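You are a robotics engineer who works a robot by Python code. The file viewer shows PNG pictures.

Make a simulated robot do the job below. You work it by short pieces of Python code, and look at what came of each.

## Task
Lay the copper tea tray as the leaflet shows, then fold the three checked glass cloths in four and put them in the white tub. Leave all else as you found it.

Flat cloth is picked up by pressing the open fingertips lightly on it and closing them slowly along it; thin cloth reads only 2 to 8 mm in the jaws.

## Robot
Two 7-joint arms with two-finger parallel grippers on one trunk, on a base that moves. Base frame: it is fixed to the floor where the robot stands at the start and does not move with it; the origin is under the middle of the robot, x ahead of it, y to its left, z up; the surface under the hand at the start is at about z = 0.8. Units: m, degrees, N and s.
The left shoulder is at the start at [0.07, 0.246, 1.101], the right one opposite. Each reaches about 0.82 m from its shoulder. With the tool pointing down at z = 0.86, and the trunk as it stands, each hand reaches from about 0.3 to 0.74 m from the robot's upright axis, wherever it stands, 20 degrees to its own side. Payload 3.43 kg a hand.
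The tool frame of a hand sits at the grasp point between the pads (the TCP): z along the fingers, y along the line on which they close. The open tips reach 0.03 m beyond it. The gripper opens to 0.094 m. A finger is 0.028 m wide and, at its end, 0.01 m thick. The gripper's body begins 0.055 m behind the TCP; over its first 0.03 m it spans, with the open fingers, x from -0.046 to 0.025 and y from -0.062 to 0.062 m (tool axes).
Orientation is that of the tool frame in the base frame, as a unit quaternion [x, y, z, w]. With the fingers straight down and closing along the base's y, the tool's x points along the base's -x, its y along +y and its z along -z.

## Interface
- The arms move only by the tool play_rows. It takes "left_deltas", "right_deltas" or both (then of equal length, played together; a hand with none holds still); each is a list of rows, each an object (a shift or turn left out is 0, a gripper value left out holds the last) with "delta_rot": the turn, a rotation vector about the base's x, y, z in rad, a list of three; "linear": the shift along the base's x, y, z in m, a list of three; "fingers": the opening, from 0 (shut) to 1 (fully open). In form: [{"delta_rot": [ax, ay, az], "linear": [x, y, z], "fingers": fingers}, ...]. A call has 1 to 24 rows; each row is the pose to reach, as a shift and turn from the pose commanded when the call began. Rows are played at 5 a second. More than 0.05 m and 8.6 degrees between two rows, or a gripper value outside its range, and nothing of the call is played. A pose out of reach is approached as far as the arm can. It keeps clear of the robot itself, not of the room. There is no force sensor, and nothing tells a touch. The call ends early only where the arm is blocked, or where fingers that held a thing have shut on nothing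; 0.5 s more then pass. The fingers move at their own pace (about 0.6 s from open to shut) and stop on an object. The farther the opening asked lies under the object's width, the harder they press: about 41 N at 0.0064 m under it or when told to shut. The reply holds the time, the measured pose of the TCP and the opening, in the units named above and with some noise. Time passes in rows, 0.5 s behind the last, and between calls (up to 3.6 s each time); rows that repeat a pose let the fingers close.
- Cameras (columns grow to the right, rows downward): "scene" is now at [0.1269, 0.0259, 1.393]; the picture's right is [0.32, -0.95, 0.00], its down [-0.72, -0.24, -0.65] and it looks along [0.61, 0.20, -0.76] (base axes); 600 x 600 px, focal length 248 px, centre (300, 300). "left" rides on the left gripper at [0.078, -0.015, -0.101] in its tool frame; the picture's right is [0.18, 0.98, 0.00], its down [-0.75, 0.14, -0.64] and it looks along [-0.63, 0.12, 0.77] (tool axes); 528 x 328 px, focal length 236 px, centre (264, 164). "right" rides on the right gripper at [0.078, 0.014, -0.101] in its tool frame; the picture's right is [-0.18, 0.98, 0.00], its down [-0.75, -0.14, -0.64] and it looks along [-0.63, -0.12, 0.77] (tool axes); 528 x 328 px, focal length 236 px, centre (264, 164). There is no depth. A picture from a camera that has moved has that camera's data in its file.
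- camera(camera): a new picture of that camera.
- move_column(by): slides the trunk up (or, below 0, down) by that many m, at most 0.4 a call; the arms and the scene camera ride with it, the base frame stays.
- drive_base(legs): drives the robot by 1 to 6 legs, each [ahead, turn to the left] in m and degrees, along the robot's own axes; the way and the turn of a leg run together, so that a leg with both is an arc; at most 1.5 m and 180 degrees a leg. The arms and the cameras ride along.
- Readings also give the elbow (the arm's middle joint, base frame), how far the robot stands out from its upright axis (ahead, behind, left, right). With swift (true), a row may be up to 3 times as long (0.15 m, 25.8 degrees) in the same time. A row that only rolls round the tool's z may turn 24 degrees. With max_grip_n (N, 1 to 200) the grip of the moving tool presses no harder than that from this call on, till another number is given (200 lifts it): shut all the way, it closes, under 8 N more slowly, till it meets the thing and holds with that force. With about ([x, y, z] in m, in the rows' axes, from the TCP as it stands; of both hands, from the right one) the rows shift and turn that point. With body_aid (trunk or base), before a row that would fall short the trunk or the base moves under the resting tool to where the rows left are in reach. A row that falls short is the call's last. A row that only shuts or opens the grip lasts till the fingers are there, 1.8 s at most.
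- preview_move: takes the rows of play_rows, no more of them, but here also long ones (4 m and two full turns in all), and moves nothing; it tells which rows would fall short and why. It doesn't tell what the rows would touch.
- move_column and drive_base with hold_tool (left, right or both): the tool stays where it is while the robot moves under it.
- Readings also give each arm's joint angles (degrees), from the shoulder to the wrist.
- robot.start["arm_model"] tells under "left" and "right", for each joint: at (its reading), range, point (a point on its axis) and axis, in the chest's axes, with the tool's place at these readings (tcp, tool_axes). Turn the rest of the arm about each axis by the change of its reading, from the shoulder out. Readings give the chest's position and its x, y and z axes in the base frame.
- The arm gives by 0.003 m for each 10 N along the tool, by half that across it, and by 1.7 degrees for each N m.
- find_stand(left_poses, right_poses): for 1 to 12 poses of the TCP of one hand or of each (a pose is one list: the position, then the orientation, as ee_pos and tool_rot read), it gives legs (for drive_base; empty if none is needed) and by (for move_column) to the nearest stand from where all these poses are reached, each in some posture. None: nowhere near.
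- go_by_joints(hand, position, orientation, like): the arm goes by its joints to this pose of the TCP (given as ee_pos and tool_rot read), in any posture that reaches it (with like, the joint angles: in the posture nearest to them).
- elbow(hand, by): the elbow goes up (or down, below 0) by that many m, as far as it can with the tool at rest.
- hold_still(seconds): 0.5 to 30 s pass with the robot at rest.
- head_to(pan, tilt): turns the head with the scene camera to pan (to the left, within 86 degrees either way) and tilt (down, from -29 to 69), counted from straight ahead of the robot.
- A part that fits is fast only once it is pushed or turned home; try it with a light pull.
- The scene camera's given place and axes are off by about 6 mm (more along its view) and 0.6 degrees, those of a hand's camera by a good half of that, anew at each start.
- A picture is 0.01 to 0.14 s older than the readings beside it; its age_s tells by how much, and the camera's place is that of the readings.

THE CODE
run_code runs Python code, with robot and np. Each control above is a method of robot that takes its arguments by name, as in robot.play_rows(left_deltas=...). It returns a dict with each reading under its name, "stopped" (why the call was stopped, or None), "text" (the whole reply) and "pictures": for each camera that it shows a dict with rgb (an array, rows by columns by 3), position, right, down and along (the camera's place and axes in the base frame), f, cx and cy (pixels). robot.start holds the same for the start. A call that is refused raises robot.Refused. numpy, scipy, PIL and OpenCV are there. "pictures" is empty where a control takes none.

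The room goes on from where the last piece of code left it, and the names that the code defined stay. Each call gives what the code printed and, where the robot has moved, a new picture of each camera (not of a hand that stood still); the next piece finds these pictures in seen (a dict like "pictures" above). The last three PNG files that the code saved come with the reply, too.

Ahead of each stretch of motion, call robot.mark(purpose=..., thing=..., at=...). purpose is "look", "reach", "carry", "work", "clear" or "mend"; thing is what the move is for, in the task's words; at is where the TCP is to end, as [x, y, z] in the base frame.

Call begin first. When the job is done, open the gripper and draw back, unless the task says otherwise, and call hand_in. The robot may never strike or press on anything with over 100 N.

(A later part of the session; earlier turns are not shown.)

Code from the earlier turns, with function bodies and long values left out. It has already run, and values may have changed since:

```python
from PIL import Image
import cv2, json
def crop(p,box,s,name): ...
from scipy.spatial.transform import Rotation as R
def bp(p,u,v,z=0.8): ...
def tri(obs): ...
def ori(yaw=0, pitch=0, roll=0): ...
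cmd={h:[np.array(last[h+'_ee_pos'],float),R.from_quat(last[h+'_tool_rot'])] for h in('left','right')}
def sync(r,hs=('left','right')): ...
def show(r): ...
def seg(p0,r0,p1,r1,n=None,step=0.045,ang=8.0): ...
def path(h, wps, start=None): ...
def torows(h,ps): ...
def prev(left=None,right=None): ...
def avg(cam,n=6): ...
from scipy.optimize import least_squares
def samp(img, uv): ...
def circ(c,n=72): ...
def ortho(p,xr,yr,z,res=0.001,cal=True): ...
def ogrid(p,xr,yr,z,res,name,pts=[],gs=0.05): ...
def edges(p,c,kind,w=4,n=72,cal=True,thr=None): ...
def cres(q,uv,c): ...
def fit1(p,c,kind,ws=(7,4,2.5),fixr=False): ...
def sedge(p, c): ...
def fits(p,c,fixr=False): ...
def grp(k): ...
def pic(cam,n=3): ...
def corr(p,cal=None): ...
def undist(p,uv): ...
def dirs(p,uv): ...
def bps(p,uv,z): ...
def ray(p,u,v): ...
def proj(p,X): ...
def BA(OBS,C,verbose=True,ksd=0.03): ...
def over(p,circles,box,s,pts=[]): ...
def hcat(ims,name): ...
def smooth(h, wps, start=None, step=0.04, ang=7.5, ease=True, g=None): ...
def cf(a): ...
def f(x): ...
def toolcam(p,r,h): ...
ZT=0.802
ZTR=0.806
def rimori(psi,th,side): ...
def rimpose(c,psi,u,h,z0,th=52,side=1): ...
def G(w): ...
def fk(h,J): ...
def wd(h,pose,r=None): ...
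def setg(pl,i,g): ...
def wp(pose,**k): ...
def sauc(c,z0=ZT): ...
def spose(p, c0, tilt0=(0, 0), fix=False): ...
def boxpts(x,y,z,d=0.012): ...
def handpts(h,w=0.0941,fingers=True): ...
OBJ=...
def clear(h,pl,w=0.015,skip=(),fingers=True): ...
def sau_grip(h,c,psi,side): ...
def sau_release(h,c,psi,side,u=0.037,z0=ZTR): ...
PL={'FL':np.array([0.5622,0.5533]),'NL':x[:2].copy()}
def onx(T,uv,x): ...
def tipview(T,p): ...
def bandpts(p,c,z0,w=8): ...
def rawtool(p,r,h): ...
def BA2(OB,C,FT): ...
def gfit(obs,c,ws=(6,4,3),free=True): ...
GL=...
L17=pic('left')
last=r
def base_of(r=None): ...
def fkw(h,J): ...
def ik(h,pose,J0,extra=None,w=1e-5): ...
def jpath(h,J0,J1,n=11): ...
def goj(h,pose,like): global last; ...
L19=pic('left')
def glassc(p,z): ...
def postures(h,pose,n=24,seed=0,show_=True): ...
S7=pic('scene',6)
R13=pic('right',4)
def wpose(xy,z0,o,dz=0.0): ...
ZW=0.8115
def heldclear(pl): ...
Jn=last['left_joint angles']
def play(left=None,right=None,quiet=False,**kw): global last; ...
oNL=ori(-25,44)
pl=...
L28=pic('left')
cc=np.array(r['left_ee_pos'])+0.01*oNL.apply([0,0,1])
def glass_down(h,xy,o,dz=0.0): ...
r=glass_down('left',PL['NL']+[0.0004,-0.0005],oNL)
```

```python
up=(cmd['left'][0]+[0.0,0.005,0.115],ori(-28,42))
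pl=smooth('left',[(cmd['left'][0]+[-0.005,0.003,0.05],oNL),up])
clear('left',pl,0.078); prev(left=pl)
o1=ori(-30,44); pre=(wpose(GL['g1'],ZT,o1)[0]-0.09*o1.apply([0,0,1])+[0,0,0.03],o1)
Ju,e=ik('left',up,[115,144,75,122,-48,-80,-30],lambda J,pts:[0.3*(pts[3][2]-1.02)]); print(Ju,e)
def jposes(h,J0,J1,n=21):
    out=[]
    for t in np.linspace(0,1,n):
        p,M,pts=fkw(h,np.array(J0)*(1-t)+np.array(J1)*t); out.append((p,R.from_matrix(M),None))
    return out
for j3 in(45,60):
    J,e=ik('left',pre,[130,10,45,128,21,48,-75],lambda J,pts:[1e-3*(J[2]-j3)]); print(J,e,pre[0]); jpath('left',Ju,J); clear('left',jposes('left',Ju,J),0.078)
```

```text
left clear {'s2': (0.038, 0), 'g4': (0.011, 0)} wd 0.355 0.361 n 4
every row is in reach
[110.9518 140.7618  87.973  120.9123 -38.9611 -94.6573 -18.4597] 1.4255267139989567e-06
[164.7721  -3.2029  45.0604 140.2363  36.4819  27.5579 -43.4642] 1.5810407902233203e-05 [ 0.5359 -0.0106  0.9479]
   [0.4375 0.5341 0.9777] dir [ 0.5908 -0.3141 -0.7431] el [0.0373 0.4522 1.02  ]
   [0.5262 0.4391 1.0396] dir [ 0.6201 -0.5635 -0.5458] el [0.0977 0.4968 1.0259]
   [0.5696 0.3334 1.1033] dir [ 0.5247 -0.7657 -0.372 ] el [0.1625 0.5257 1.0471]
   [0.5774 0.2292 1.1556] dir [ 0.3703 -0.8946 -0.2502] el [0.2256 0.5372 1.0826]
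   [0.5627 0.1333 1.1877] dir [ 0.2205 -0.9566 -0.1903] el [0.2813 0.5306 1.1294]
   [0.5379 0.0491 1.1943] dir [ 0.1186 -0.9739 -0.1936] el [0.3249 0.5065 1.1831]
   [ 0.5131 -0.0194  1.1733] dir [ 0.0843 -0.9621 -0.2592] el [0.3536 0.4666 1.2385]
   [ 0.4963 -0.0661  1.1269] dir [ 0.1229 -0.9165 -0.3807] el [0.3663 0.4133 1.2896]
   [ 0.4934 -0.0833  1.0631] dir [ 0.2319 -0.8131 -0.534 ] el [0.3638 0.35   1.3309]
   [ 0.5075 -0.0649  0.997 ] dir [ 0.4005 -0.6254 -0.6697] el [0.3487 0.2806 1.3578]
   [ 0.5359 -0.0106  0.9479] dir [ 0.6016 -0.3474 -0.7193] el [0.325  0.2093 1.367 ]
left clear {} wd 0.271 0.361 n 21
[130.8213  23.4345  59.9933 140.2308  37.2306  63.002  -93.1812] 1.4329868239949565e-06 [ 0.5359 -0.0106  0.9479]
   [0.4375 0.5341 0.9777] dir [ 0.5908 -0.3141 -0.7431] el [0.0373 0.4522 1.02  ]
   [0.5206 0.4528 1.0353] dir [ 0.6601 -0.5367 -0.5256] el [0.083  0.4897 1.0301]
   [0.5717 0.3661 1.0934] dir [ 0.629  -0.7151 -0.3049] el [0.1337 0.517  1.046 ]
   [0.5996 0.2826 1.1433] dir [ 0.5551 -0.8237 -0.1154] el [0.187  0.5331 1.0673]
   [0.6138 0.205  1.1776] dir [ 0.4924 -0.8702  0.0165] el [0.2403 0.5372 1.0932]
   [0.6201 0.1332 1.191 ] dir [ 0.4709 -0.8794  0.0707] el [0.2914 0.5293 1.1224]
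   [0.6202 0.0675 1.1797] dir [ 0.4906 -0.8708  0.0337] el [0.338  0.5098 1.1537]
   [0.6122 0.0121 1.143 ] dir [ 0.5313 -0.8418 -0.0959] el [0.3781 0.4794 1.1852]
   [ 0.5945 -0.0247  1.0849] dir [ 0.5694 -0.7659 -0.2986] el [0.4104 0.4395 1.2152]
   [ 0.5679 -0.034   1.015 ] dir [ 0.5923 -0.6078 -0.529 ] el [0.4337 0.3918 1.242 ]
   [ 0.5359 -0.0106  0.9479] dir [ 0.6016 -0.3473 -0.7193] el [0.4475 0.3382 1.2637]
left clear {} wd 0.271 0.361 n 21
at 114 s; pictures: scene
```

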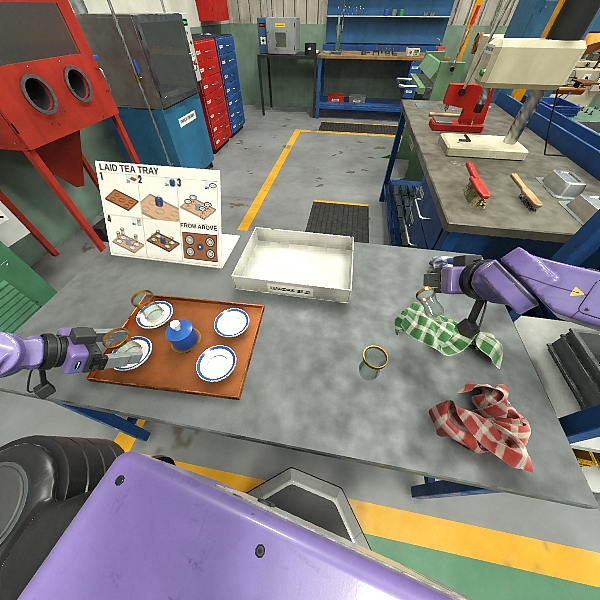

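```python
for y1,y2,pt in((-35,50,44),(-35,40,36),(-25,55,36)):
    o1=ori(y1,pt); a=wpose(GL['g1'],ZT,o1); oF=ori(y2,pt)
    pA=smooth('left',[(cmd['left'][0]+[-0.005,0.003,0.05],oNL),up,([0.62,0.33,0.99],ori(-30,pt)),(a[0]-0.07*o1.apply([0,0,1])+[0.01,0.01,0.035],o1),a])
    pB=smooth('left',[wpose(GL['g1'],ZT,o1,0.04),wpose([0.66,0.17],ZT,ori((y1+y2)/2,pt),0.06),wpose(PL['FR'],ZW,oF,0.045),wpose(PL['FR'],ZW,oF,0.0)],start=a)
    print(y1,y2,pt); clear('left',pA,0.078);clear('left',pB,0.078,skip=['g1']); prev(left=pA);prev(left=pA+pB)
```

```text
-35 50 44
left clear {'g1': (0.004, 19), 'g4': (0.011, 0)} wd 0.249 0.358 n 22
left clear {'s4': (0.013, 14)} wd 0.292 0.339 n 15
left hand would fall short: row 15, 16, 17 (row 15: joint 4 at its end (1 is at the shoulder); short by 0.03 m and 0.0 degrees; another posture of the arm reaches the last pose; with body_aid the robot looks for a place from which the rows are in reach)
left hand would fall short: row 10, 11 (row 10: joint 4 at its end (1 is at the shoulder); short by 0.03 m and 0.0 degrees; another posture of the arm reaches the last pose; with body_aid the robot looks for a place from which the rows are in reach)
-35 40 36
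left clear {'g1': (0.003, 19), 'g4': (0.011, 0)} wd 0.273 0.362 n 22
left clear {'s4': (0.012, 13)} wd 0.292 0.356 n 14
every row is in reach
every row is in reach
-25 55 36
left clear {'g1': (0.004, 19), 'g4': (0.011, 0)} wd 0.268 0.366 n 22
left clear {'s4': (0.012, 13)} wd 0.313 0.36 n 14
every row is in reach
every row is in reach
at 114 s; pictures: scene
```

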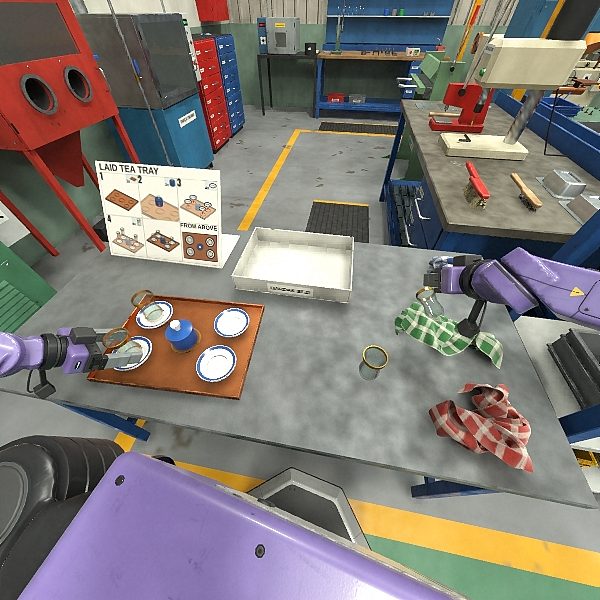

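```python
o1=ori(-28,44); a=wpose(GL['g1'],ZT,o1); oF=ori(50,44); t1=o1.apply([0,0,1])
pre=(a[0]-0.03*t1+[0,0,0.05],o1)
pA=smooth('left',[(cmd['left'][0]+[-0.005,0.003,0.05],oNL),up,([0.64,0.33,0.99],ori(-28,28)),([0.62,0.08,0.965],ori(-28,32)),pre])
pA2=smooth('left',[a],start=pre,step=0.03)
pB=smooth('left',[wpose(GL['g1'],ZT,o1,0.04),wpose([0.67,0.17],ZT,ori(12,44),0.06),wpose(PL['FR'],ZW,oF,0.045),wpose(PL['FR'],ZW,oF,0.0)],start=a)
clear('left',pA+pA2,0.078);clear('left',pB,0.078,skip=['g1']); r1=prev(left=pA);r2=prev(left=pA+pA2+pB)
if 'every row' in r1['text'] and 'every row' in r2['text']:
    robot.mark(purpose='reach',thing='tea glass',at=list(a[0]))
    r=play(left=pA); L29=pic('left'); S8=pic('scene')
    c1,n=gfit([(L29,3)],[*GL['g1'],0.881,0.0258],free=False); print(c1,n,GL['g1'])
    print(gfit([(S8,1)],[*PL['NL'],0.8905,0.0254],free=False),PL['NL'])
    hcat([over(L29,glassc(c1,0.802),(170,0,360,220),4)],'a.png')
```

```text
left clear {'g1': (0.011, 24), 'g4': (0.011, 0)} wd 0.311 0.358 n 25
left clear {'s4': (0.013, 13)} wd 0.296 0.342 n 14
every row is in reach
every row is in reach
t 119.1 stopped None
  left [0.5709, -0.0321, 0.9245] err [-0.0007  0.0002 -0.0003] 0.2deg w 0.0781 J [75.4, 29.4, 94.6, 131.3, -112.5, -99.4, 103.5] el [0.488, 0.363, 1.031]
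  right [0.7631, -0.141, 0.9958] err [-0.0003  0.      0.0001] 0.2deg w 0.0297 J [130.7, 41.5, 47.8, 109.1, 64.6, 42.4, -133.5] el [0.418, -0.421, 1.231]
[ 0.595  -0.0459  0.881   0.0258] [49] [ 0.5961 -0.0454]
Traceback (most recent call last):
  File "code66", line 12, in <module>
    print(gfit([(S8,1)],[*PL['NL'],0.8905,0.0254],free=False),PL['NL'])
          ~~~~^^^^^^^^^^^^^^^^^^^^^^^^^^^^^^^^^^^^^^^^^^^^^^^
  File "code32", line 10, in gfit
    else: c[:2]=least_squares(lambda x:np.concatenate([cres(q,uv,np.r_[x,c[2:]]) for q,uv in E]),c[:2],loss='cauchy',f_scale=0.7,x_scale=1e-3).x
                ~~~~~~~~~~~~~^^^^^^^^^^^^^^^^^^^^^^^^^^^^^^^^^^^^^^^^^^^^^^^^^^^^^^^^^^^^^^^^^^^^^^^^^^^^^^^^^^^^^^^^^^^^^^^^^^^^^^^^^^^^^^^^^
  File "code32", line 10, in <lambda>
    else: c[:2]=least_squares(lambda x:np.concatenate([cres(q,uv,np.r_[x,c[2:]]) for q,uv in E]),c[:2],loss='cauchy',f_scale=0.7,x_scale=1e-3).x
                                       ~~~~~~~~~~~~~~^^^^^^^^^^^^^^^^^^^^^^^^^^^^^^^^^^^^^^^^^^^
ValueError: need at least one array to concatenate
at 119 s; pictures: scene, left
```

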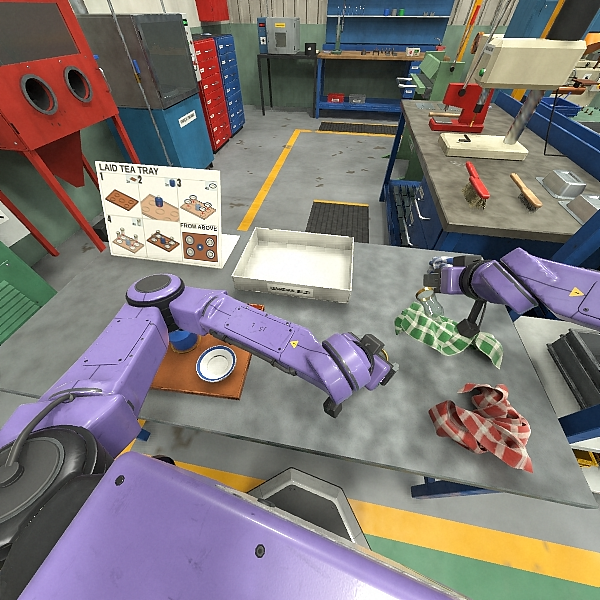

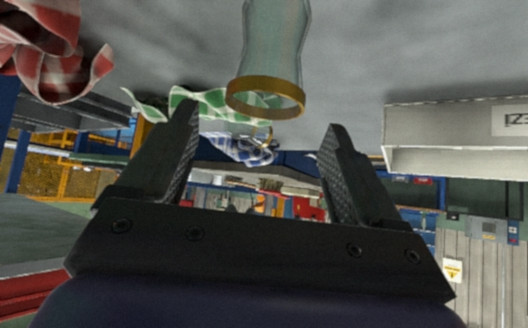

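```python
GL['g1']=c1[:2]+[0.0003,0.0]; a=wpose(GL['g1'],ZT,o1)
Jn=last['left_joint angles']
for nm,pose in(('now',cmd['left']),('grip',a),('FR50',wpose(PL['FR'],ZW,ori(50,44))),('FR35',wpose(PL['FR'],ZW,ori(35,44)))):
    print(nm)
    for ez in(0.95,1.0,1.05,1.1,1.15,1.2):
        J,e=ik('left',pose,Jn,lambda J,pts:[0.3*(pts[3][2]-ez)]); print('  ',ez,J.round(0),round(e,4),fkw('left',J)[2][3])
```

```text
now
   0.95 [  56.   26.  109.  131. -116. -111.   96.] 0.0 [0.4608 0.3464 0.95  ]
   1.0 [  68.   28.  100.  131. -114. -104.  101.] 0.0 [0.4802 0.3588 1.    ]
   1.05 [  80.   29.   91.  131. -112.  -97.  105.] 0.0 [0.4919 0.3632 1.05  ]
   1.1 [  92.   29.   82.  131. -111.  -89.  109.] 0.0 [0.4969 0.3606 1.1   ]
   1.15 [ 103.   27.   74.  131. -111.  -81.  113.] 0.0 [0.4952 0.3511 1.15  ]
   1.2 [ 115.   23.   66.  131. -111.  -72.  117.] 0.0 [0.4863 0.334  1.2   ]
grip
   0.95 [  57.   27.   98.  124. -130.  -95.   93.] 0.0 [0.458  0.3525 0.95  ]
   1.0 [  70.   28.   88.  124. -127.  -90.  100.] 0.0 [0.4819 0.3549 1.    ]
   1.05 [  82.   26.   78.  124. -125.  -84.  107.] 0.0 [0.4979 0.3488 1.05  ]
   1.1 [  93.   23.   69.  124. -124.  -77.  113.] 0.0 [0.5065 0.3348 1.1   ]
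   1.15 [ 104.   18.   60.  124. -124.  -70.  120.] 0.0 [0.5074 0.3125 1.15  ]
   1.2 [ 115.   11.   52.  124. -125.  -62.  128.] 0.0 [0.4988 0.28   1.2   ]
FR50
   0.95 [  21.   59.  144.  133. -111. -139.  147.] 0.0 [0.3093 0.4854 0.95  ]
   1.0 [  39.   67.  124.  133. -106. -133.  152.] 0.0 [0.3269 0.5033 1.    ]
   1.05 [  67.   71.   94.  133. -104. -125.  156.] 0.0 [0.3439 0.5099 1.05  ]
   1.1 [  98.   68.   63.  133. -102. -116.  159.] 0.0 [0.3602 0.5061 1.1   ]
   1.15 [ 119.   62.   41.  133. -101. -107.  161.] 0.0 [0.3759 0.4917 1.15  ]
   1.2 [ 131.   52.   27.  133. -100.  -96.  163.] 0.0 [0.3907 0.4647 1.2   ]
FR35
   0.95 [  17.   68.  145.  137. -122. -117.  127.] 0.007 [0.2887 0.508  0.9828]
   1.0 [  17.   72.  145.  138. -122. -112.  126.] 0.0 [0.2835 0.5159 1.    ]
   1.05 [  51.   79.  109.  138. -119. -107.  132.] 0.0 [0.3013 0.5246 1.05  ]
   1.1 [ 104.   77.   56.  138. -117. -100.  137.] 0.0 [0.3194 0.523  1.0999]
   1.15 [ 129.   69.   29.  138. -116.  -93.  142.] 0.0 [0.3379 0.5107 1.15  ]
   1.2 [ 139.   58.   17.  138. -116.  -84.  148.] 0.0 [0.3568 0.486  1.2   ]
at 119 s; pictures: none, as the robot has not moved
```

```python
robot.mark(purpose='reach',thing='tea glass',at=list(a[0]))
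r=robot.elbow(hand='left',by=0.14); last=r; show(r)
r=play(left=smooth('left',[a],step=0.03))
r=play(left=path('left',[dict(g=0.0,n=1)]),max_grip_n=36)
oF=ori(42,44)
robot.mark(purpose='carry',thing='tea glass',at=list(wpose(PL['FR'],ZW,oF)[0]))
del OBJ['g1']
pB=smooth('left',[wpose(GL['g1'],ZT,o1,0.035),wpose([0.665,0.17],ZT,ori(8,44),0.05),wpose(PL['FR'],ZW,oF,0.04),wpose(PL['FR'],ZW,oF,0.016)],step=0.03)
clear('left',pB+[(*wpose(PL['FR'],ZW,oF),None)],0.078); heldclear(pB); rr=prev(left=pB)
if 0.044<r['left_gripper_width']<0.052 and 'every row' in rr['text']:
    r=play(left=pB); L30=pic('left')
    cc=np.array(r['left_ee_pos'])+0.01*oF.apply([0,0,1])
    hcat([over(L30,glassc(cc,cc[2]-0.044)+[(*PL['FR'],ZTR+0.0062,0.0254)],(150,0,380,240),4)],'a.png')
    print(spose(L30,[*PL['FR'],ZTR+0.001],fix=True),PL['FR'])
```

```text
t 120.6 stopped None
  left [0.5714, -0.0321, 0.9243] err [-0.0002  0.0002 -0.0005] 0.2deg w 0.0781 J [106.3, 26.0, 71.4, 131.2, -110.9, -78.0, 113.7] el [0.494, 0.348, 1.163]
  right [0.7633, -0.1408, 0.9957] err [-0.0001  0.0002  0.    ] 0.2deg w 0.0297 J [130.9, 41.4, 47.5, 109.1, 64.7, 42.2, -133.3] el [0.418, -0.421, 1.232]
t 122.0 stopped None
  left [0.5886, -0.0434, 0.8533] err [-0.0005 -0.0008  0.0001] 0.3deg w 0.0781 J [98.0, 21.2, 64.8, 123.7, -124.0, -74.0, 116.0] el [0.508, 0.326, 1.122]
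  right [0.7631, -0.1411, 0.9958] err [-0.0003 -0.0001  0.0001] 0.2deg w 0.0297 J [130.9, 41.4, 47.5, 109.1, 64.7, 42.2, -133.3] el [0.418, -0.421, 1.232]
t 123.4 stopped None
  left [0.5888, -0.0427, 0.8526] err [-0.0003 -0.0001 -0.0006] 0.3deg w 0.0487 J [98.0, 21.3, 64.7, 123.7, -124.2, -73.9, 116.0] el [0.508, 0.327, 1.122]
  right [0.7632, -0.141, 0.9958] err [-0.0002  0.      0.0001] 0.2deg w 0.0297 J [130.9, 41.4, 47.5, 109.1, 64.7, 42.2, -133.3] el [0.418, -0.421, 1.232]
left clear {'s3': (0.034, 16), 's4': (0.013, 16)} wd 0.282 0.343 n 17
held {'s4': 0.005}
every row is in reach
t 127.1 stopped None
  left [0.6026, 0.3296, 0.8784] err [-0.0004  0.     -0.0003] 0.3deg w 0.0498 J [113.0, 71.8, 49.4, 137.1, -107.0, -106.3, 147.6] el [0.339, 0.515, 1.122]
  right [0.7634, -0.141, 0.9957] err [0. 0. 0.] 0.2deg w 0.0297 J [130.8, 41.4, 47.5, 109.1, 64.6, 42.1, -133.2] el [0.418, -0.421, 1.232]
(array([ 0.6083,  0.3345,  0.8071,  0.    , -0.    ]), np.int64(70), np.float64(0.31557466092144837)) [0.6082 0.3342]
at 127 s; pictures: scene, left, a.png
```

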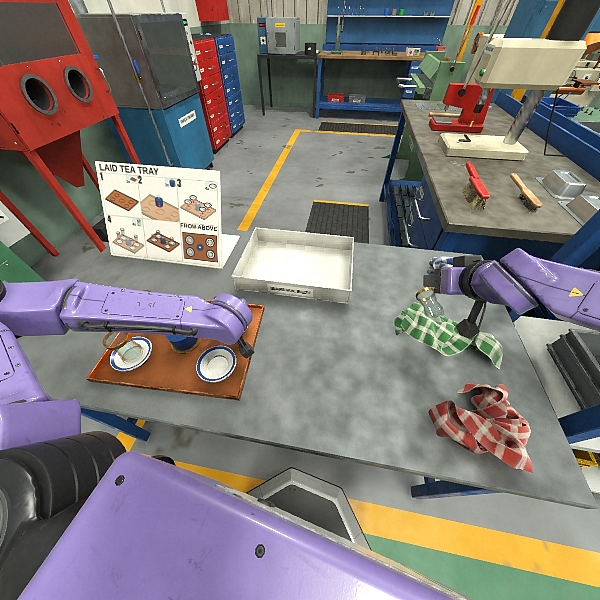

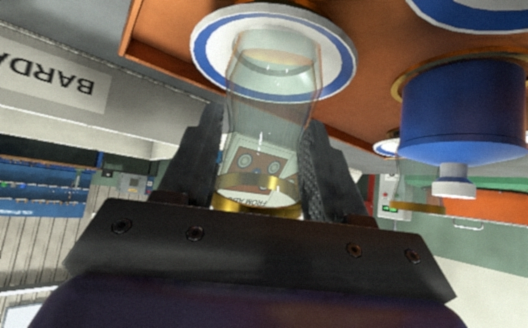

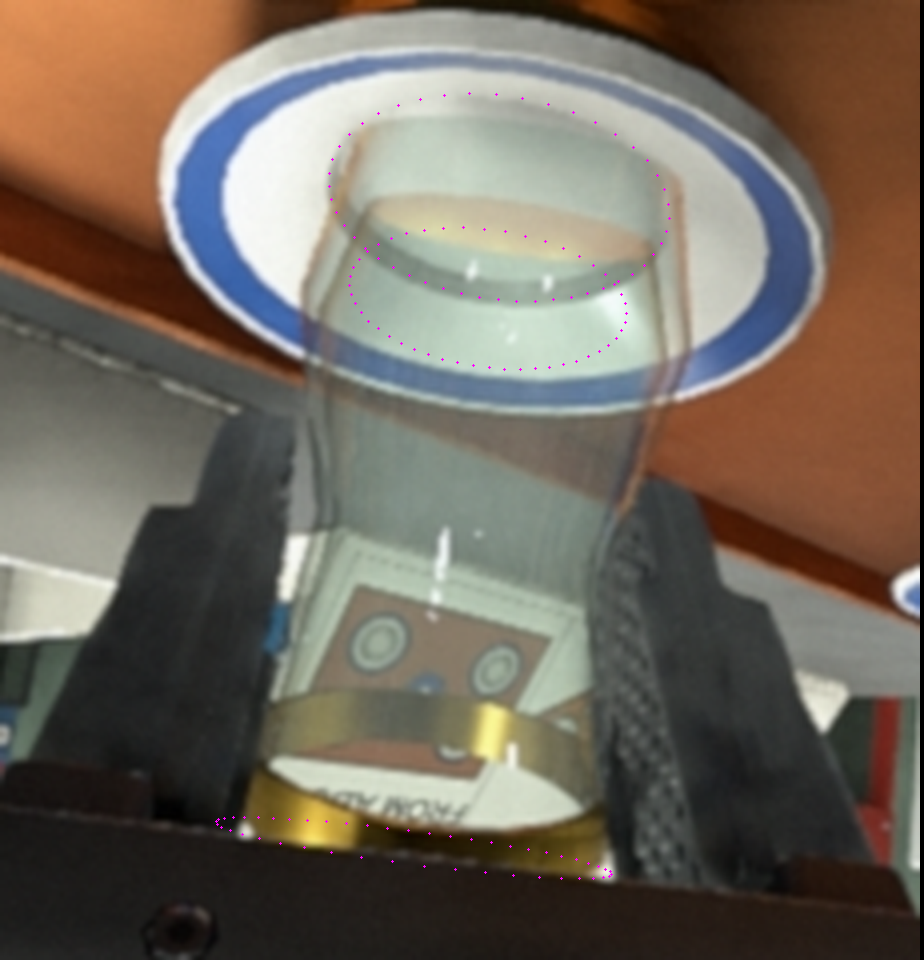

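```python
L30=pic('left',6)
def gridcrop(p,box,s,step=10):
    im=np.array(Image.fromarray(p['rgb']).crop(box).resize((int((box[2]-box[0])*s),int((box[3]-box[1])*s)),Image.LANCZOS))
    for u in range(int(np.ceil(box[0]/step))*step,box[2],step): cv2.line(im,(int((u-box[0])*s),0),(int((u-box[0])*s),8),(255,255,0),1); cv2.putText(im,str(u),(int((u-box[0])*s)-12,20),0,0.4,(255,0,255),1)
    for v in range(int(np.ceil(box[1]/step))*step,box[3],step): cv2.line(im,(0,int((v-box[1])*s)),(8,int((v-box[1])*s)),(255,255,0),1); cv2.putText(im,str(v),(10,int((v-box[1])*s)+4),0,0.4,(255,0,255),1)
    return im
hcat([gridcrop(L30,(200,15,340,230),6),gridcrop(L19,(200,15,340,230),6)],'a.png')
```

```text
at 127 s; pictures: a.png
```

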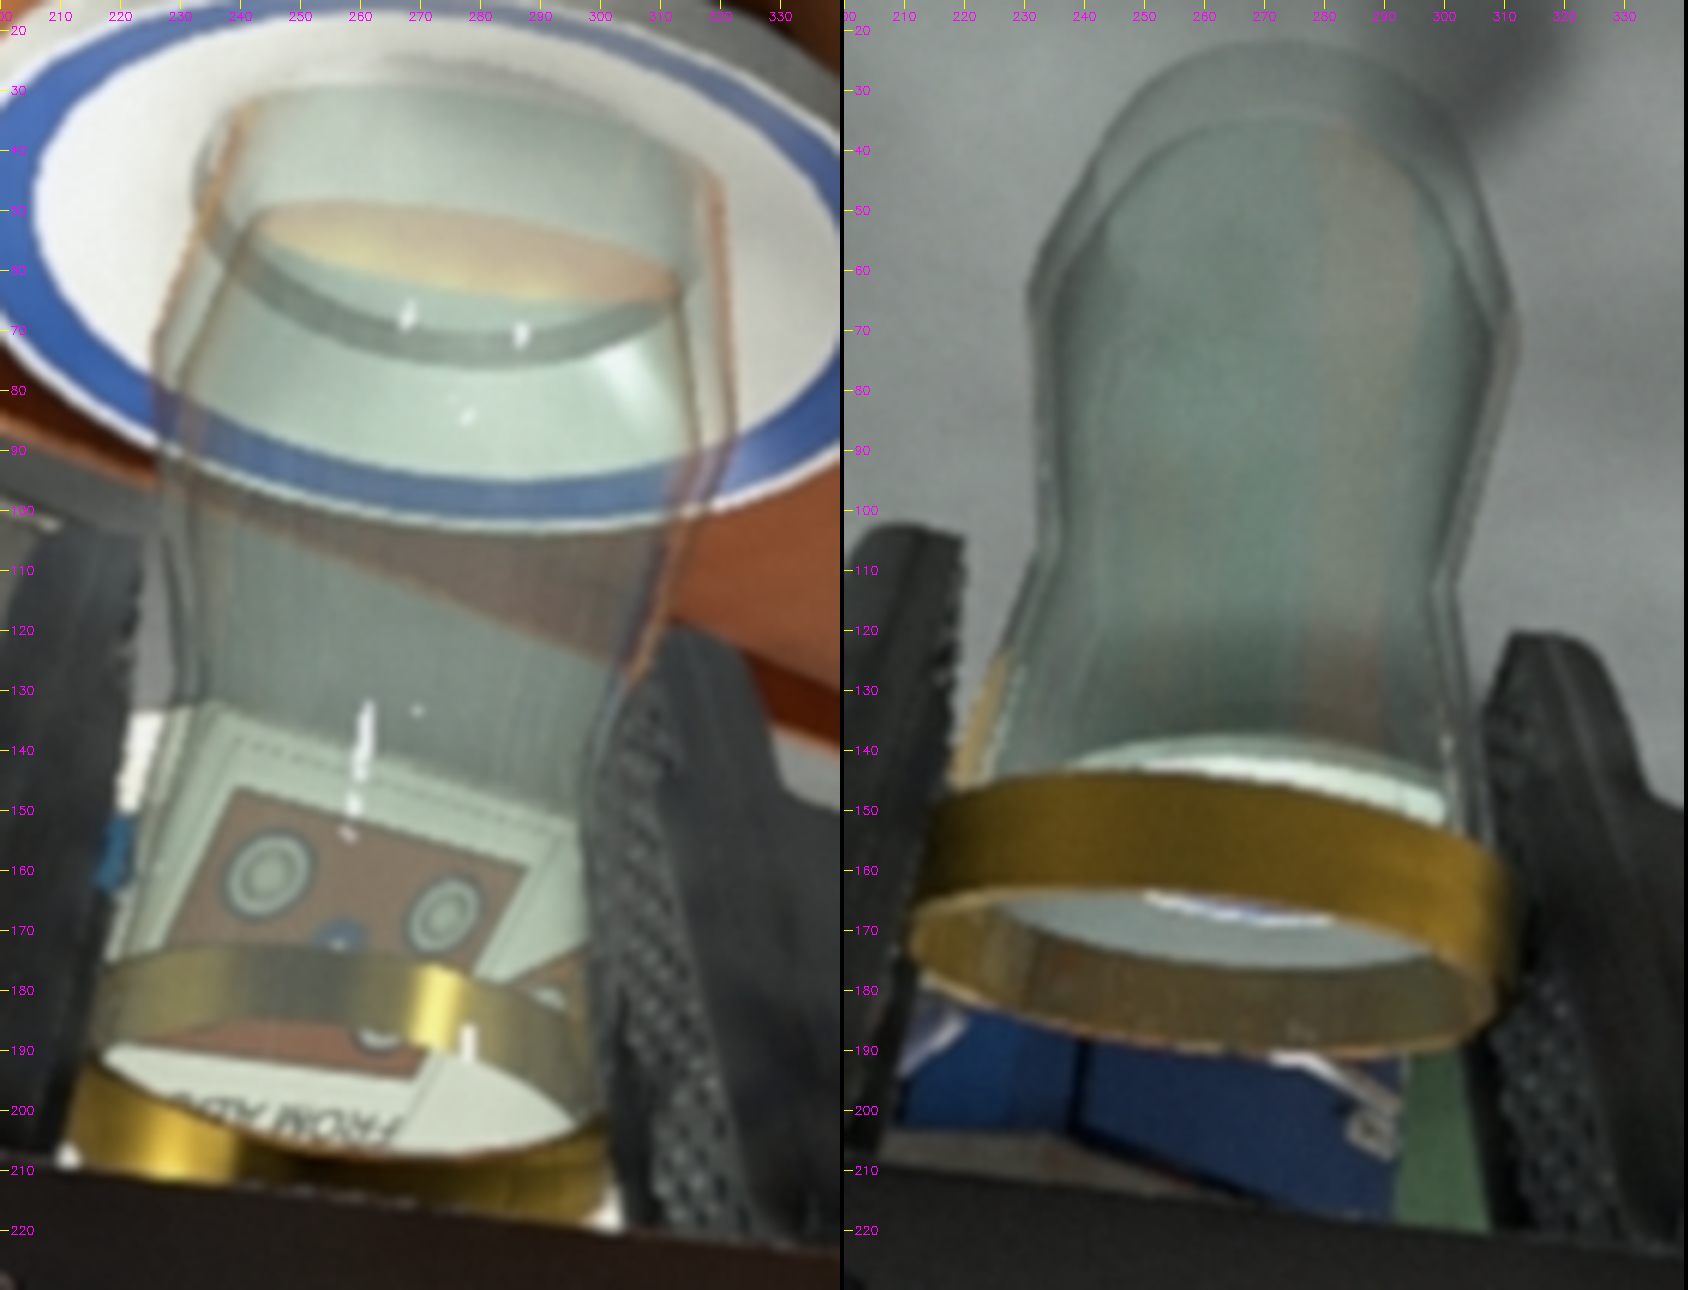

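```python
def c3d(base,Rg,h,rr,n=720):
    t=np.linspace(0,2*np.pi,n,endpoint=False); return base+Rg.apply(np.stack([rr*np.cos(t),rr*np.sin(t),np.full(n,h)],1))
def dist2(q,X,uv):
    U=proj(q,X); out=[]
    for m in np.atleast_2d(uv):
        i=np.argmin(((U-m)**2).sum(1)); t=U[(i+1)%len(U)]-U[i-1]; t/=np.linalg.norm(t)+1e-9; e=m-U[i]; out.append(e[0]*t[1]-e[1]*t[0])
    return np.array(out)
A=lambda pts,ox=0:(np.array(pts,float)-[ox,0])/6+[200,15]
up19=dict(base=A([(1290,41),(1200,60),(1130,115),(1380,58),(1450,120)],844),floor=A([(1290,116),(1200,130),(1120,205),(1400,140),(1450,215)],844),
  low=A([(1180,768),(1000,785),(1400,800),(1490,845),(1300,967),(1100,942),(1420,957)],844),top=A([(1100,886),(960,900),(1350,910),(1480,975),(1300,1060),(1100,1035),(950,985),(1440,1050)],844))
q=corr(L19); I=R.identity()
def f(x): return np.concatenate([dist2(q,c3d(np.r_[x[:2],ZT],I,x[2+2*i],x[3+2*i]),v) for i,v in enumerate(up19.values())]+[[(x[2])/0.0002,(x[9]-0.0268)/0.0003,(x[7]-0.0265)/0.0005]])
s=least_squares(f,[0.8152,-0.0482,0,0.021,0.009,0.019,0.076,0.0265,0.083,0.027],x_scale=1e-3); print(s.x,s.cost); GS={k:s.x[2+2*i:4+2*i] for i,k in enumerate(up19)}
ob=dict(base=A([(400,84),(300,88),(550,102),(680,150)]),floor=A([(370,200),(280,207),(550,225),(650,260),(550,301),(400,281),(300,250)]),low=A([(300,942),(130,963),(450,970),(560,1020),(400,1157),(200,1115),(550,1143)]),top=A([(300,1019),(150,1032),(450,1050),(540,1100)]))
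def gpose(p,ob,b0,t0):
    q=corr(p)
    s=least_squares(lambda x:np.concatenate([dist2(q,c3d(x[:3],R.from_rotvec([x[3],x[4],0]),*GS[k]),v) for k,v in ob.items()]),np.r_[b0,t0],x_scale=[1e-3]*3+[1e-2]*2); print('cost',s.cost); return s.x
x=gpose(L30,ob,[0.597,0.324,0.83],[-0.2,0.22]); print(x,np.degrees(x[3:]),'axis',R.from_rotvec([x[3],x[4],0]).apply([0,0,1]))
```

```text
[ 0.8131 -0.0466 -0.      0.0195  0.0058  0.0174  0.074   0.0262  0.0834  0.0266] 7.4491747082701165
cost 11.744272961386468
[ 0.5887  0.3159  0.8235 -0.2578  0.2585] [-14.7688  14.8085] axis [0.2528 0.2521 0.9341]
at 127 s; pictures: none, as the robot has not moved
```

```python
def inhand(r,h,x):
    Rt=R.from_quat(r[h+'_tool_rot']); return Rt.inv().apply(x[:3]-np.array(r[h+'_ee_pos'])),Rt.inv().apply(R.from_rotvec([x[3],x[4],0]).apply([0,0,1]))
xb=x.copy(); xb[:2]+=0.001*np.array([0.74,0.67])
bT,aT=inhand(last,'left',xb); print(bT,aT)
oF2=ori(58,58)
tp=np.r_[PL['FR'],ZW+0.0025]-oF2.apply(bT); print(tp,oF2.apply(aT))
pl=smooth('left',[(cmd['left'][0]+[0.004,0.004,0.012],ori(47,49)),(tp+[0,0,0.016],oF2)],step=0.015,ang=5)
full=pl+[(tp,oF2,None)]
clear('left',full,0.05); rr=prev(left=full); print('lowest',(tp+oF2.apply(handpts('left',0.078)))[:,2].min())
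if 'every row' in rr['text']:
    robot.mark(purpose='mend',thing='tea glass that swung in the jaws',at=list(tp))
    r=play(left=pl); L31=pic('left',4)
    hcat([gridcrop(L31,(200,0,340,230),5),over(L31,[(*PL['FR'],ZTR+0.0062,0.0254)],(150,0,380,230),4)],'a.png')
```

```text
[ 0.0513 -0.0006  0.0268] [-0.904   0.0148 -0.4273]
[0.61   0.3384 0.8717] [0.0493 0.1068 0.9931]
left clear {'s4': (0.026, 6)} wd 0.289 0.323 n 7
every row is in reach
lowest 0.8267651276445805
t 130.3 stopped None
  left [0.6098, 0.3381, 0.8878] err [-0.0002 -0.0003  0.0001] 0.3deg w 0.0498 J [30.1, 57.0, 131.6, 130.8, -104.5, -163.3, 171.3] el [0.335, 0.477, 0.953]
  right [0.7632, -0.1409, 0.9958] err [-0.0002  0.0001  0.0001] 0.2deg w 0.0297 J [130.6, 41.5, 47.8, 109.1, 64.5, 42.4, -133.4] el [0.419, -0.422, 1.231]
at 130 s; pictures: scene, left, a.png
```

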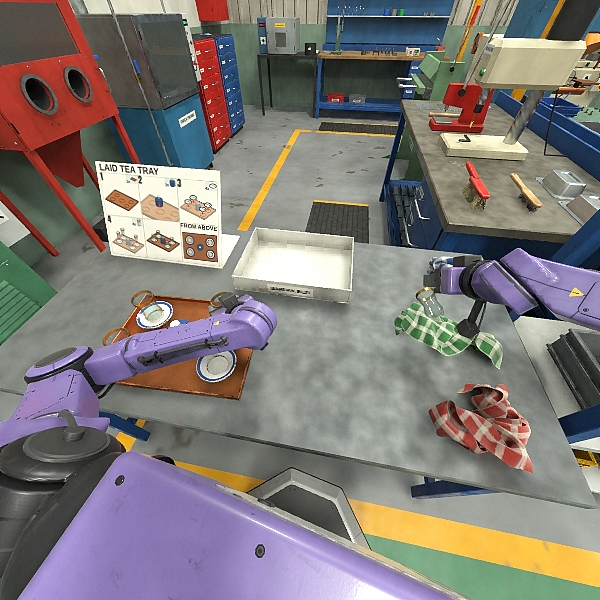

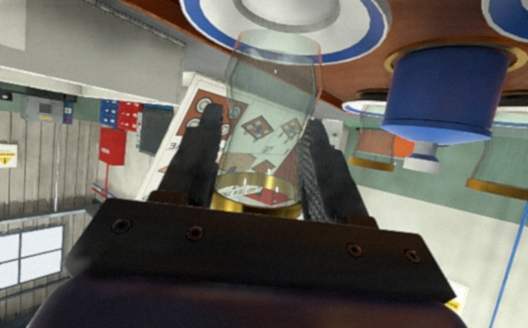

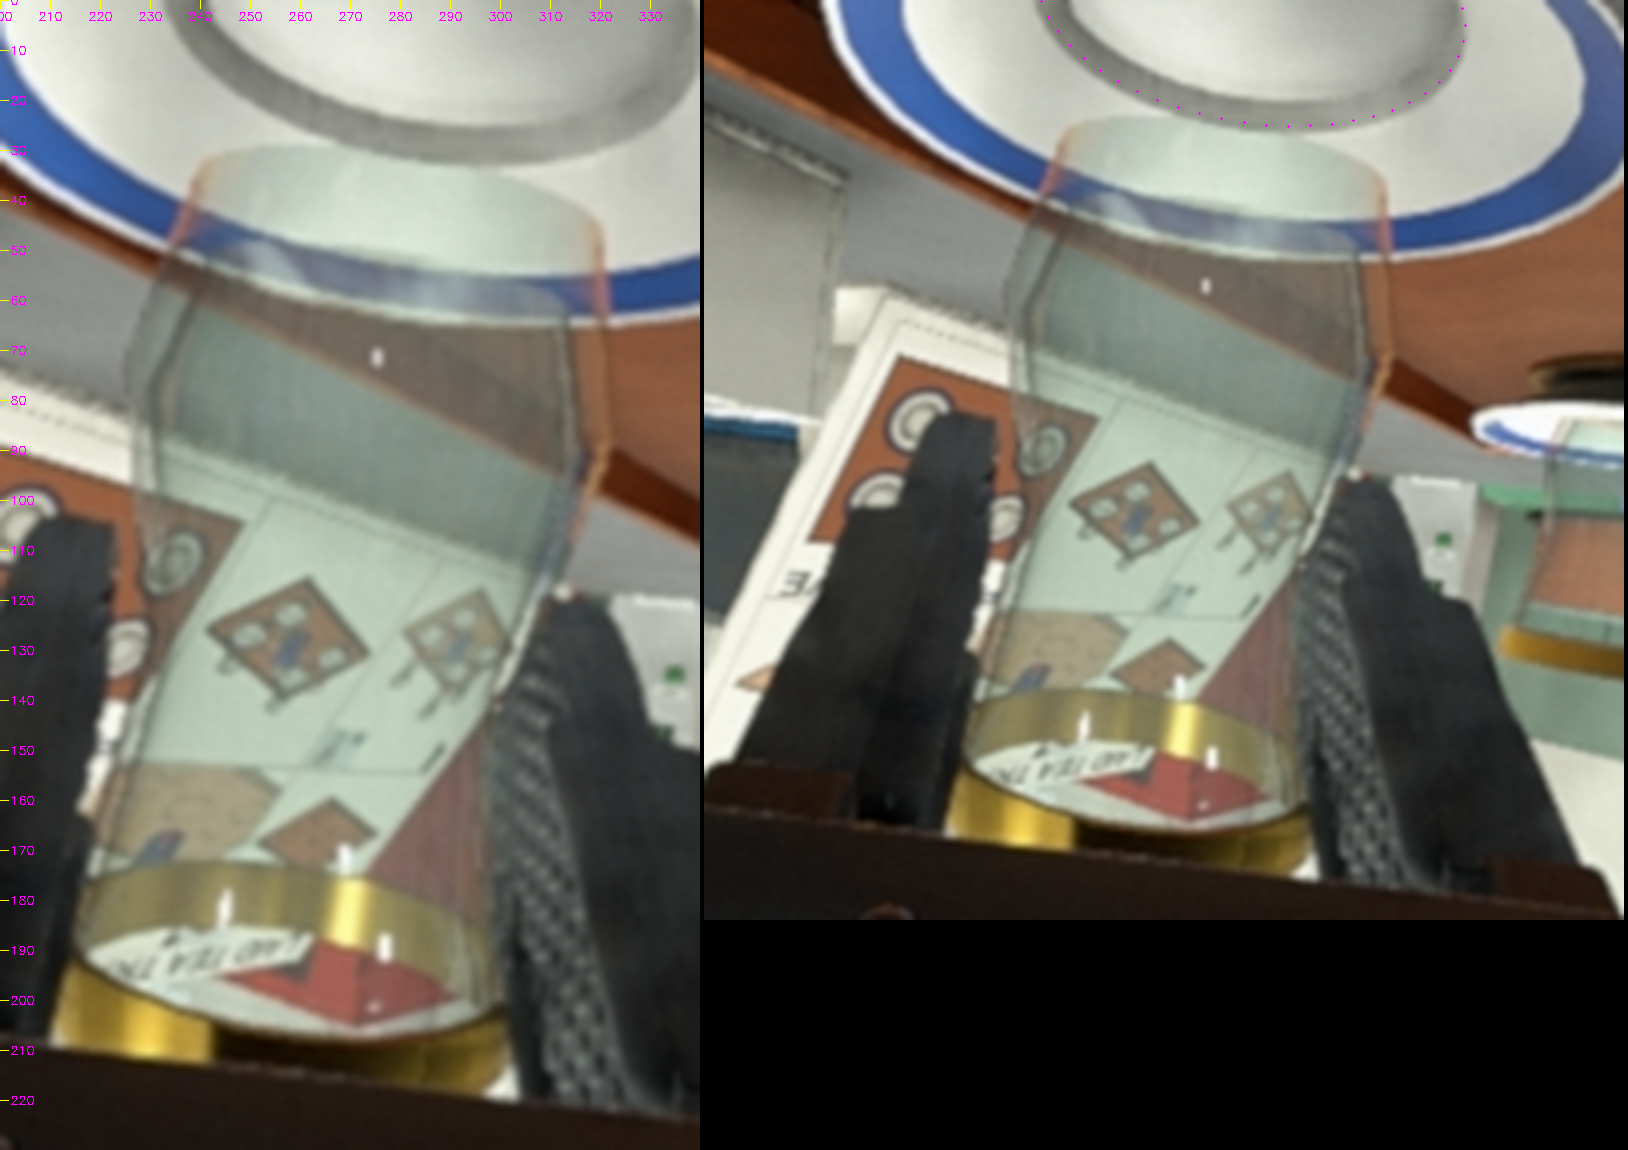

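```python
robot.mark(purpose='carry',thing='tea glass',at=list(tp))
r=play(left=path('left',[dict(p=tp+[0,0,0.008],n=1),dict(p=tp+[0,0,0.002],n=1),dict(p=tp,n=1)]))
L32=pic('left',4)
hcat([over(L32,[(*PL['FR'],ZTR+0.0062,0.0254),(*PL['FR'],ZW,0.02)],(150,0,380,230),5)],'a.png')
```

```text
t 131.4 stopped None
  left [0.6098, 0.3386, 0.8712] err [-0.0002  0.0002 -0.0005] 0.3deg w 0.0498 J [31.0, 57.9, 127.9, 129.6, -109.8, -157.2, 168.8] el [0.334, 0.479, 0.956]
  right [0.7633, -0.1409, 0.9957] err [-0.0001  0.0001  0.    ] 0.2deg w 0.0297 J [130.6, 41.5, 47.8, 109.1, 64.5, 42.4, -133.4] el [0.419, -0.421, 1.231]
at 131 s; pictures: scene, left, a.png
```

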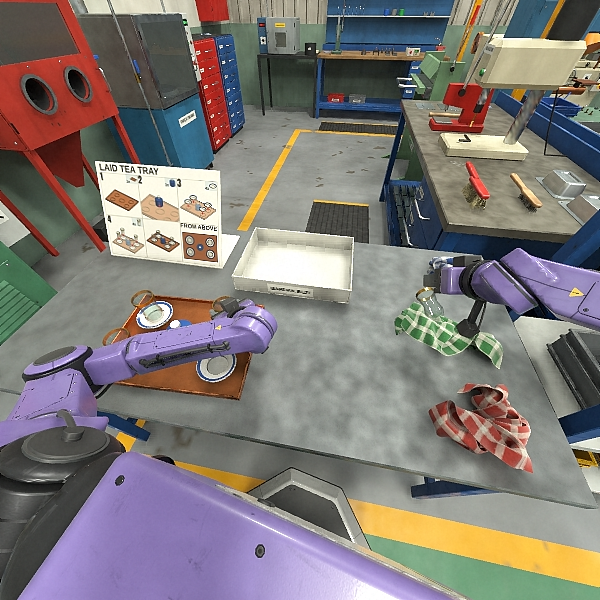

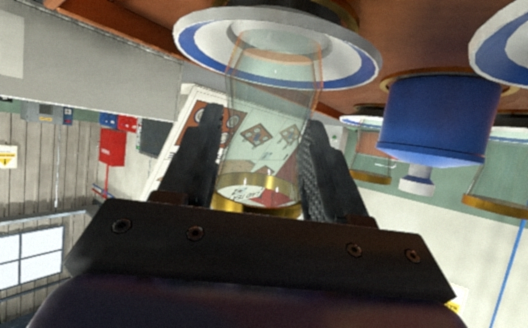

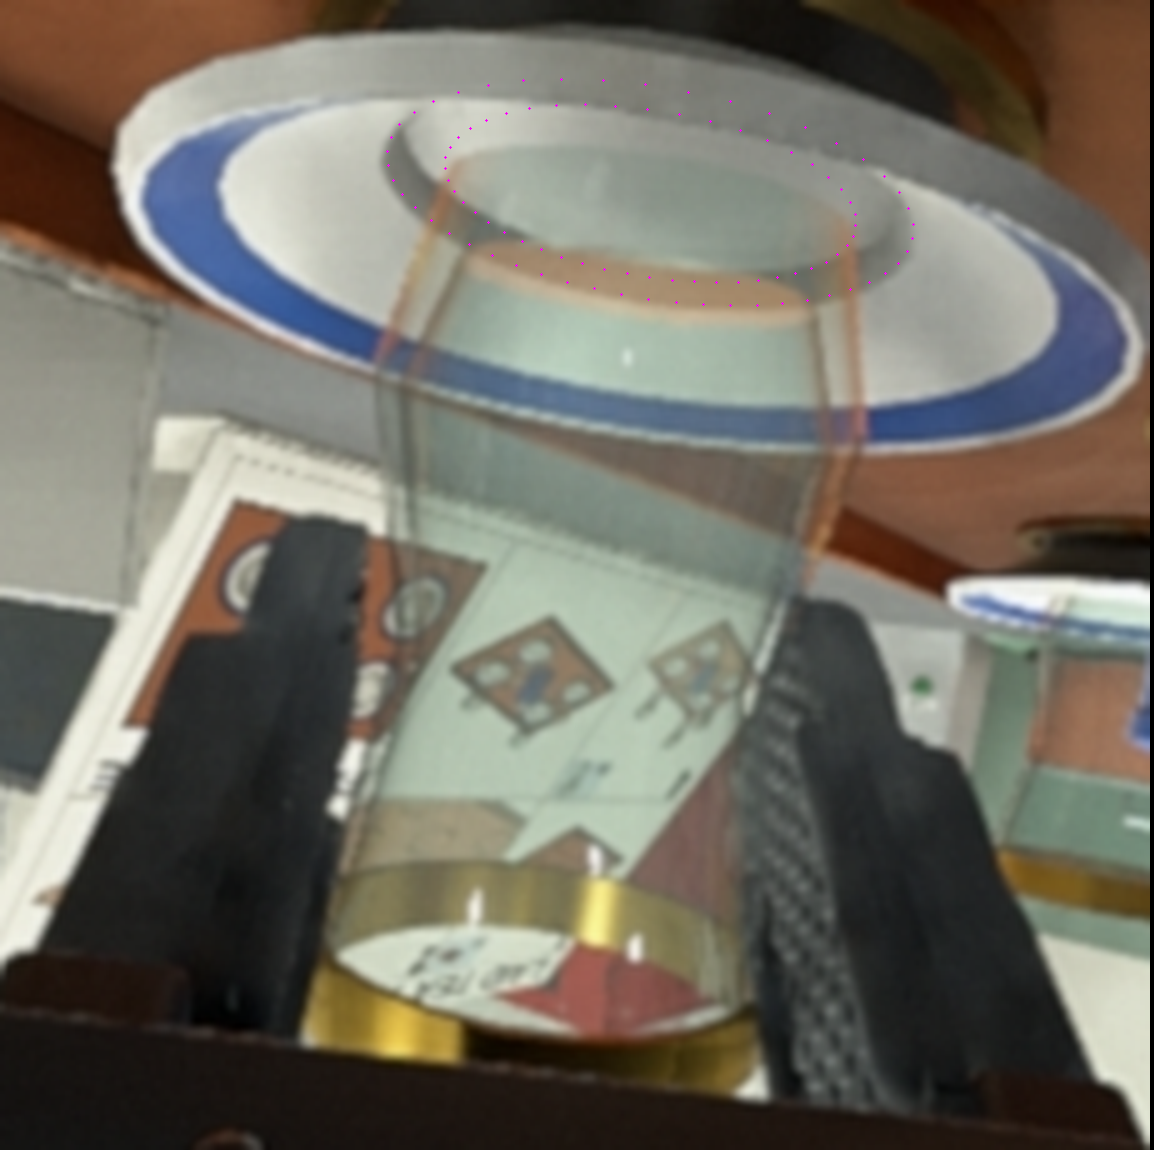

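```python
r=play(left=path('left',[dict(p=tp-[0,0,0.001],n=1)]),quiet=True)
robot.mark(purpose='clear',thing='tea glass',at=[0.60,0.30,0.97])
r=play(left=path('left',[dict(g=G(0.056),n=1),dict(g=G(0.066),n=1),dict(g=G(0.08),n=1)]))
L33=pic('left',3)
hcat([over(L33,glassc(PL['FR'],ZW),(150,0,380,230),4)],'a.png')
OBJ['g1']=(*PL['FR'],0.028,0.894)
t=oF2.apply([0,0,1])
pl=smooth('left',[(cmd['left'][0]-0.015*t+[0,0,0.008],ori(55,52)),(cmd['left'][0]-0.02*t+[0,0,0.045],ori(48,36)),([0.62,0.36,0.99],ori(30,15))],step=0.025)
clear('left',pl,0.08); prev(left=pl)
```

```text
t 133.1 stopped None
  left [0.6091, 0.3384, 0.8701] err [-0.0009  0.     -0.0006] 0.3deg w 0.0798 J [31.0, 58.0, 127.7, 129.6, -110.0, -157.0, 168.9] el [0.334, 0.479, 0.956]
  right [0.7631, -0.1409, 0.9958] err [-0.0003  0.0001  0.0001] 0.2deg w 0.0297 J [130.6, 41.5, 47.8, 109.1, 64.5, 42.4, -133.4] el [0.419, -0.421, 1.231]
left clear {'s4': (0.035, 0), 'g1': (0.011, 2)} wd 0.296 0.368 n 8
every row is in reach
at 133 s; pictures: scene, left, a.png
```

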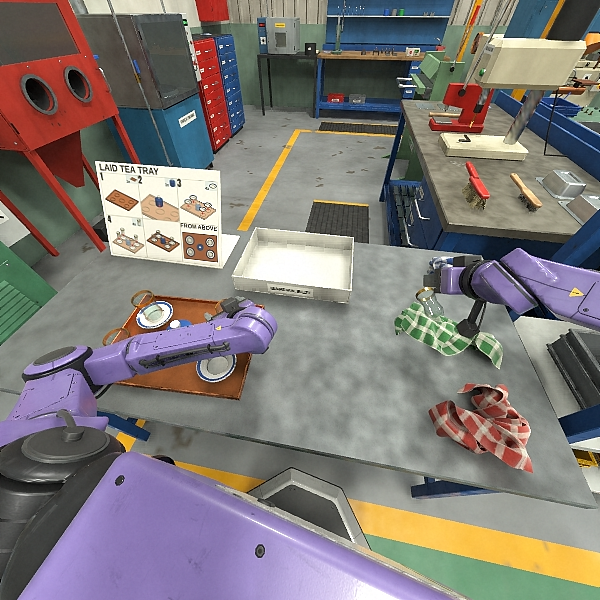

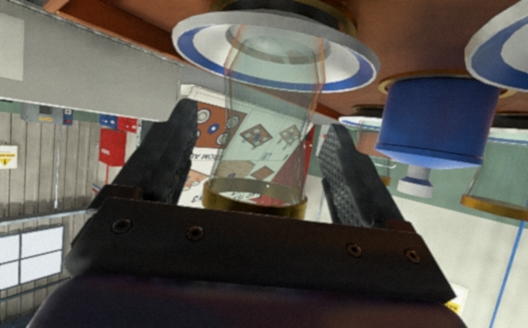

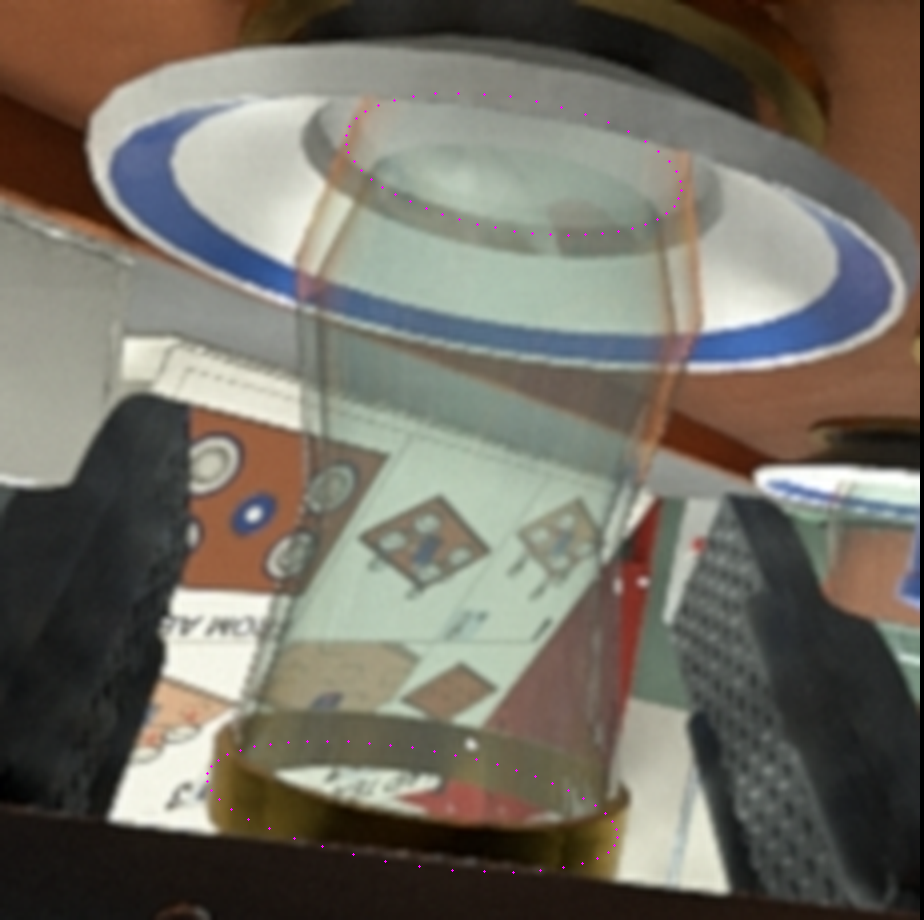

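```python
pl=smooth('left',[(cmd['left'][0]-0.015*t+[0,0,0.008],ori(55,52)),(cmd['left'][0]-0.02*t+[0,0,0.045],ori(48,36)),([0.62,0.36,0.99],ori(30,18)),([0.64,0.46,1.02],ori(15,12))],step=0.03)
r=play(left=pl)
S9=pic('scene',6); R14=pic('right',4); L34=pic('left')
# fallen glass: rim ring from two views
rimS=np.array([(365,310),(400,262),(490,225),(560,240),(578,290),(545,345),(460,372),(390,360)])/12+[385,270]
rimR=np.array([(520,10),(430,80),(405,170),(450,275),(570,312),(680,250),(718,140),(680,30)])/7+[120,0]
def axR(a,e): return R.from_euler('z',a)*R.from_euler('y',np.pi/2-e)
def f(x):
    X=c3d(x[:3],axR(x[3],x[4]),0,0.0262); return np.r_[dist2(corr(S7),X,rimS),dist2(corr(R13),X,rimR)]
s=least_squares(f,[0.90,-0.16,0.83,0.8,0.05],x_scale=[1e-3]*3+[1e-2]*2); x=s.x; print(x,np.degrees(x[3:]),s.cost)
def overX(p,Xs,box,s):
    q=corr(p); im=np.array(Image.fromarray(p['rgb']).crop(box).resize((int((box[2]-box[0])*s),int((box[3]-box[1])*s)),Image.LANCZOS))
    for X in Xs:
        for u in (proj(q,np.atleast_2d(X))-box[:2])*s: cv2.circle(im,(int(u[0]),int(u[1])),1,(255,0,255),-1)
    return im
Rg=axR(x[3],x[4]); model=[c3d(x[:3],Rg,hh-0.079,rr,40) for hh,rr in((0.079,0.0265),(0.045,0.019),(0.018,0.024),(0,0.02))]
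hcat([overX(S9,model,(400,275,460,335),14),overX(R14,model,(140,0,250,70),7)],'a.png')
```

```text
t 136.1 stopped None
  left [0.6397, 0.4597, 1.0198] err [-0.0003 -0.0003 -0.0002] 0.2deg w 0.0798 J [73.9, 82.2, 124.8, 102.5, -52.1, -122.8, 75.9] el [0.295, 0.53, 1.096]
  right [0.7631, -0.141, 0.9958] err [-0.0003  0.      0.0001] 0.2deg w 0.0297 J [130.4, 41.5, 47.7, 109.1, 64.1, 42.2, -133.0] el [0.419, -0.421, 1.233]
[ 0.8935 -0.1683  0.8194  0.3268 -0.0369] [18.7225 -2.1152] 1.1496507151199635
at 136 s; pictures: scene, left, a.png
```

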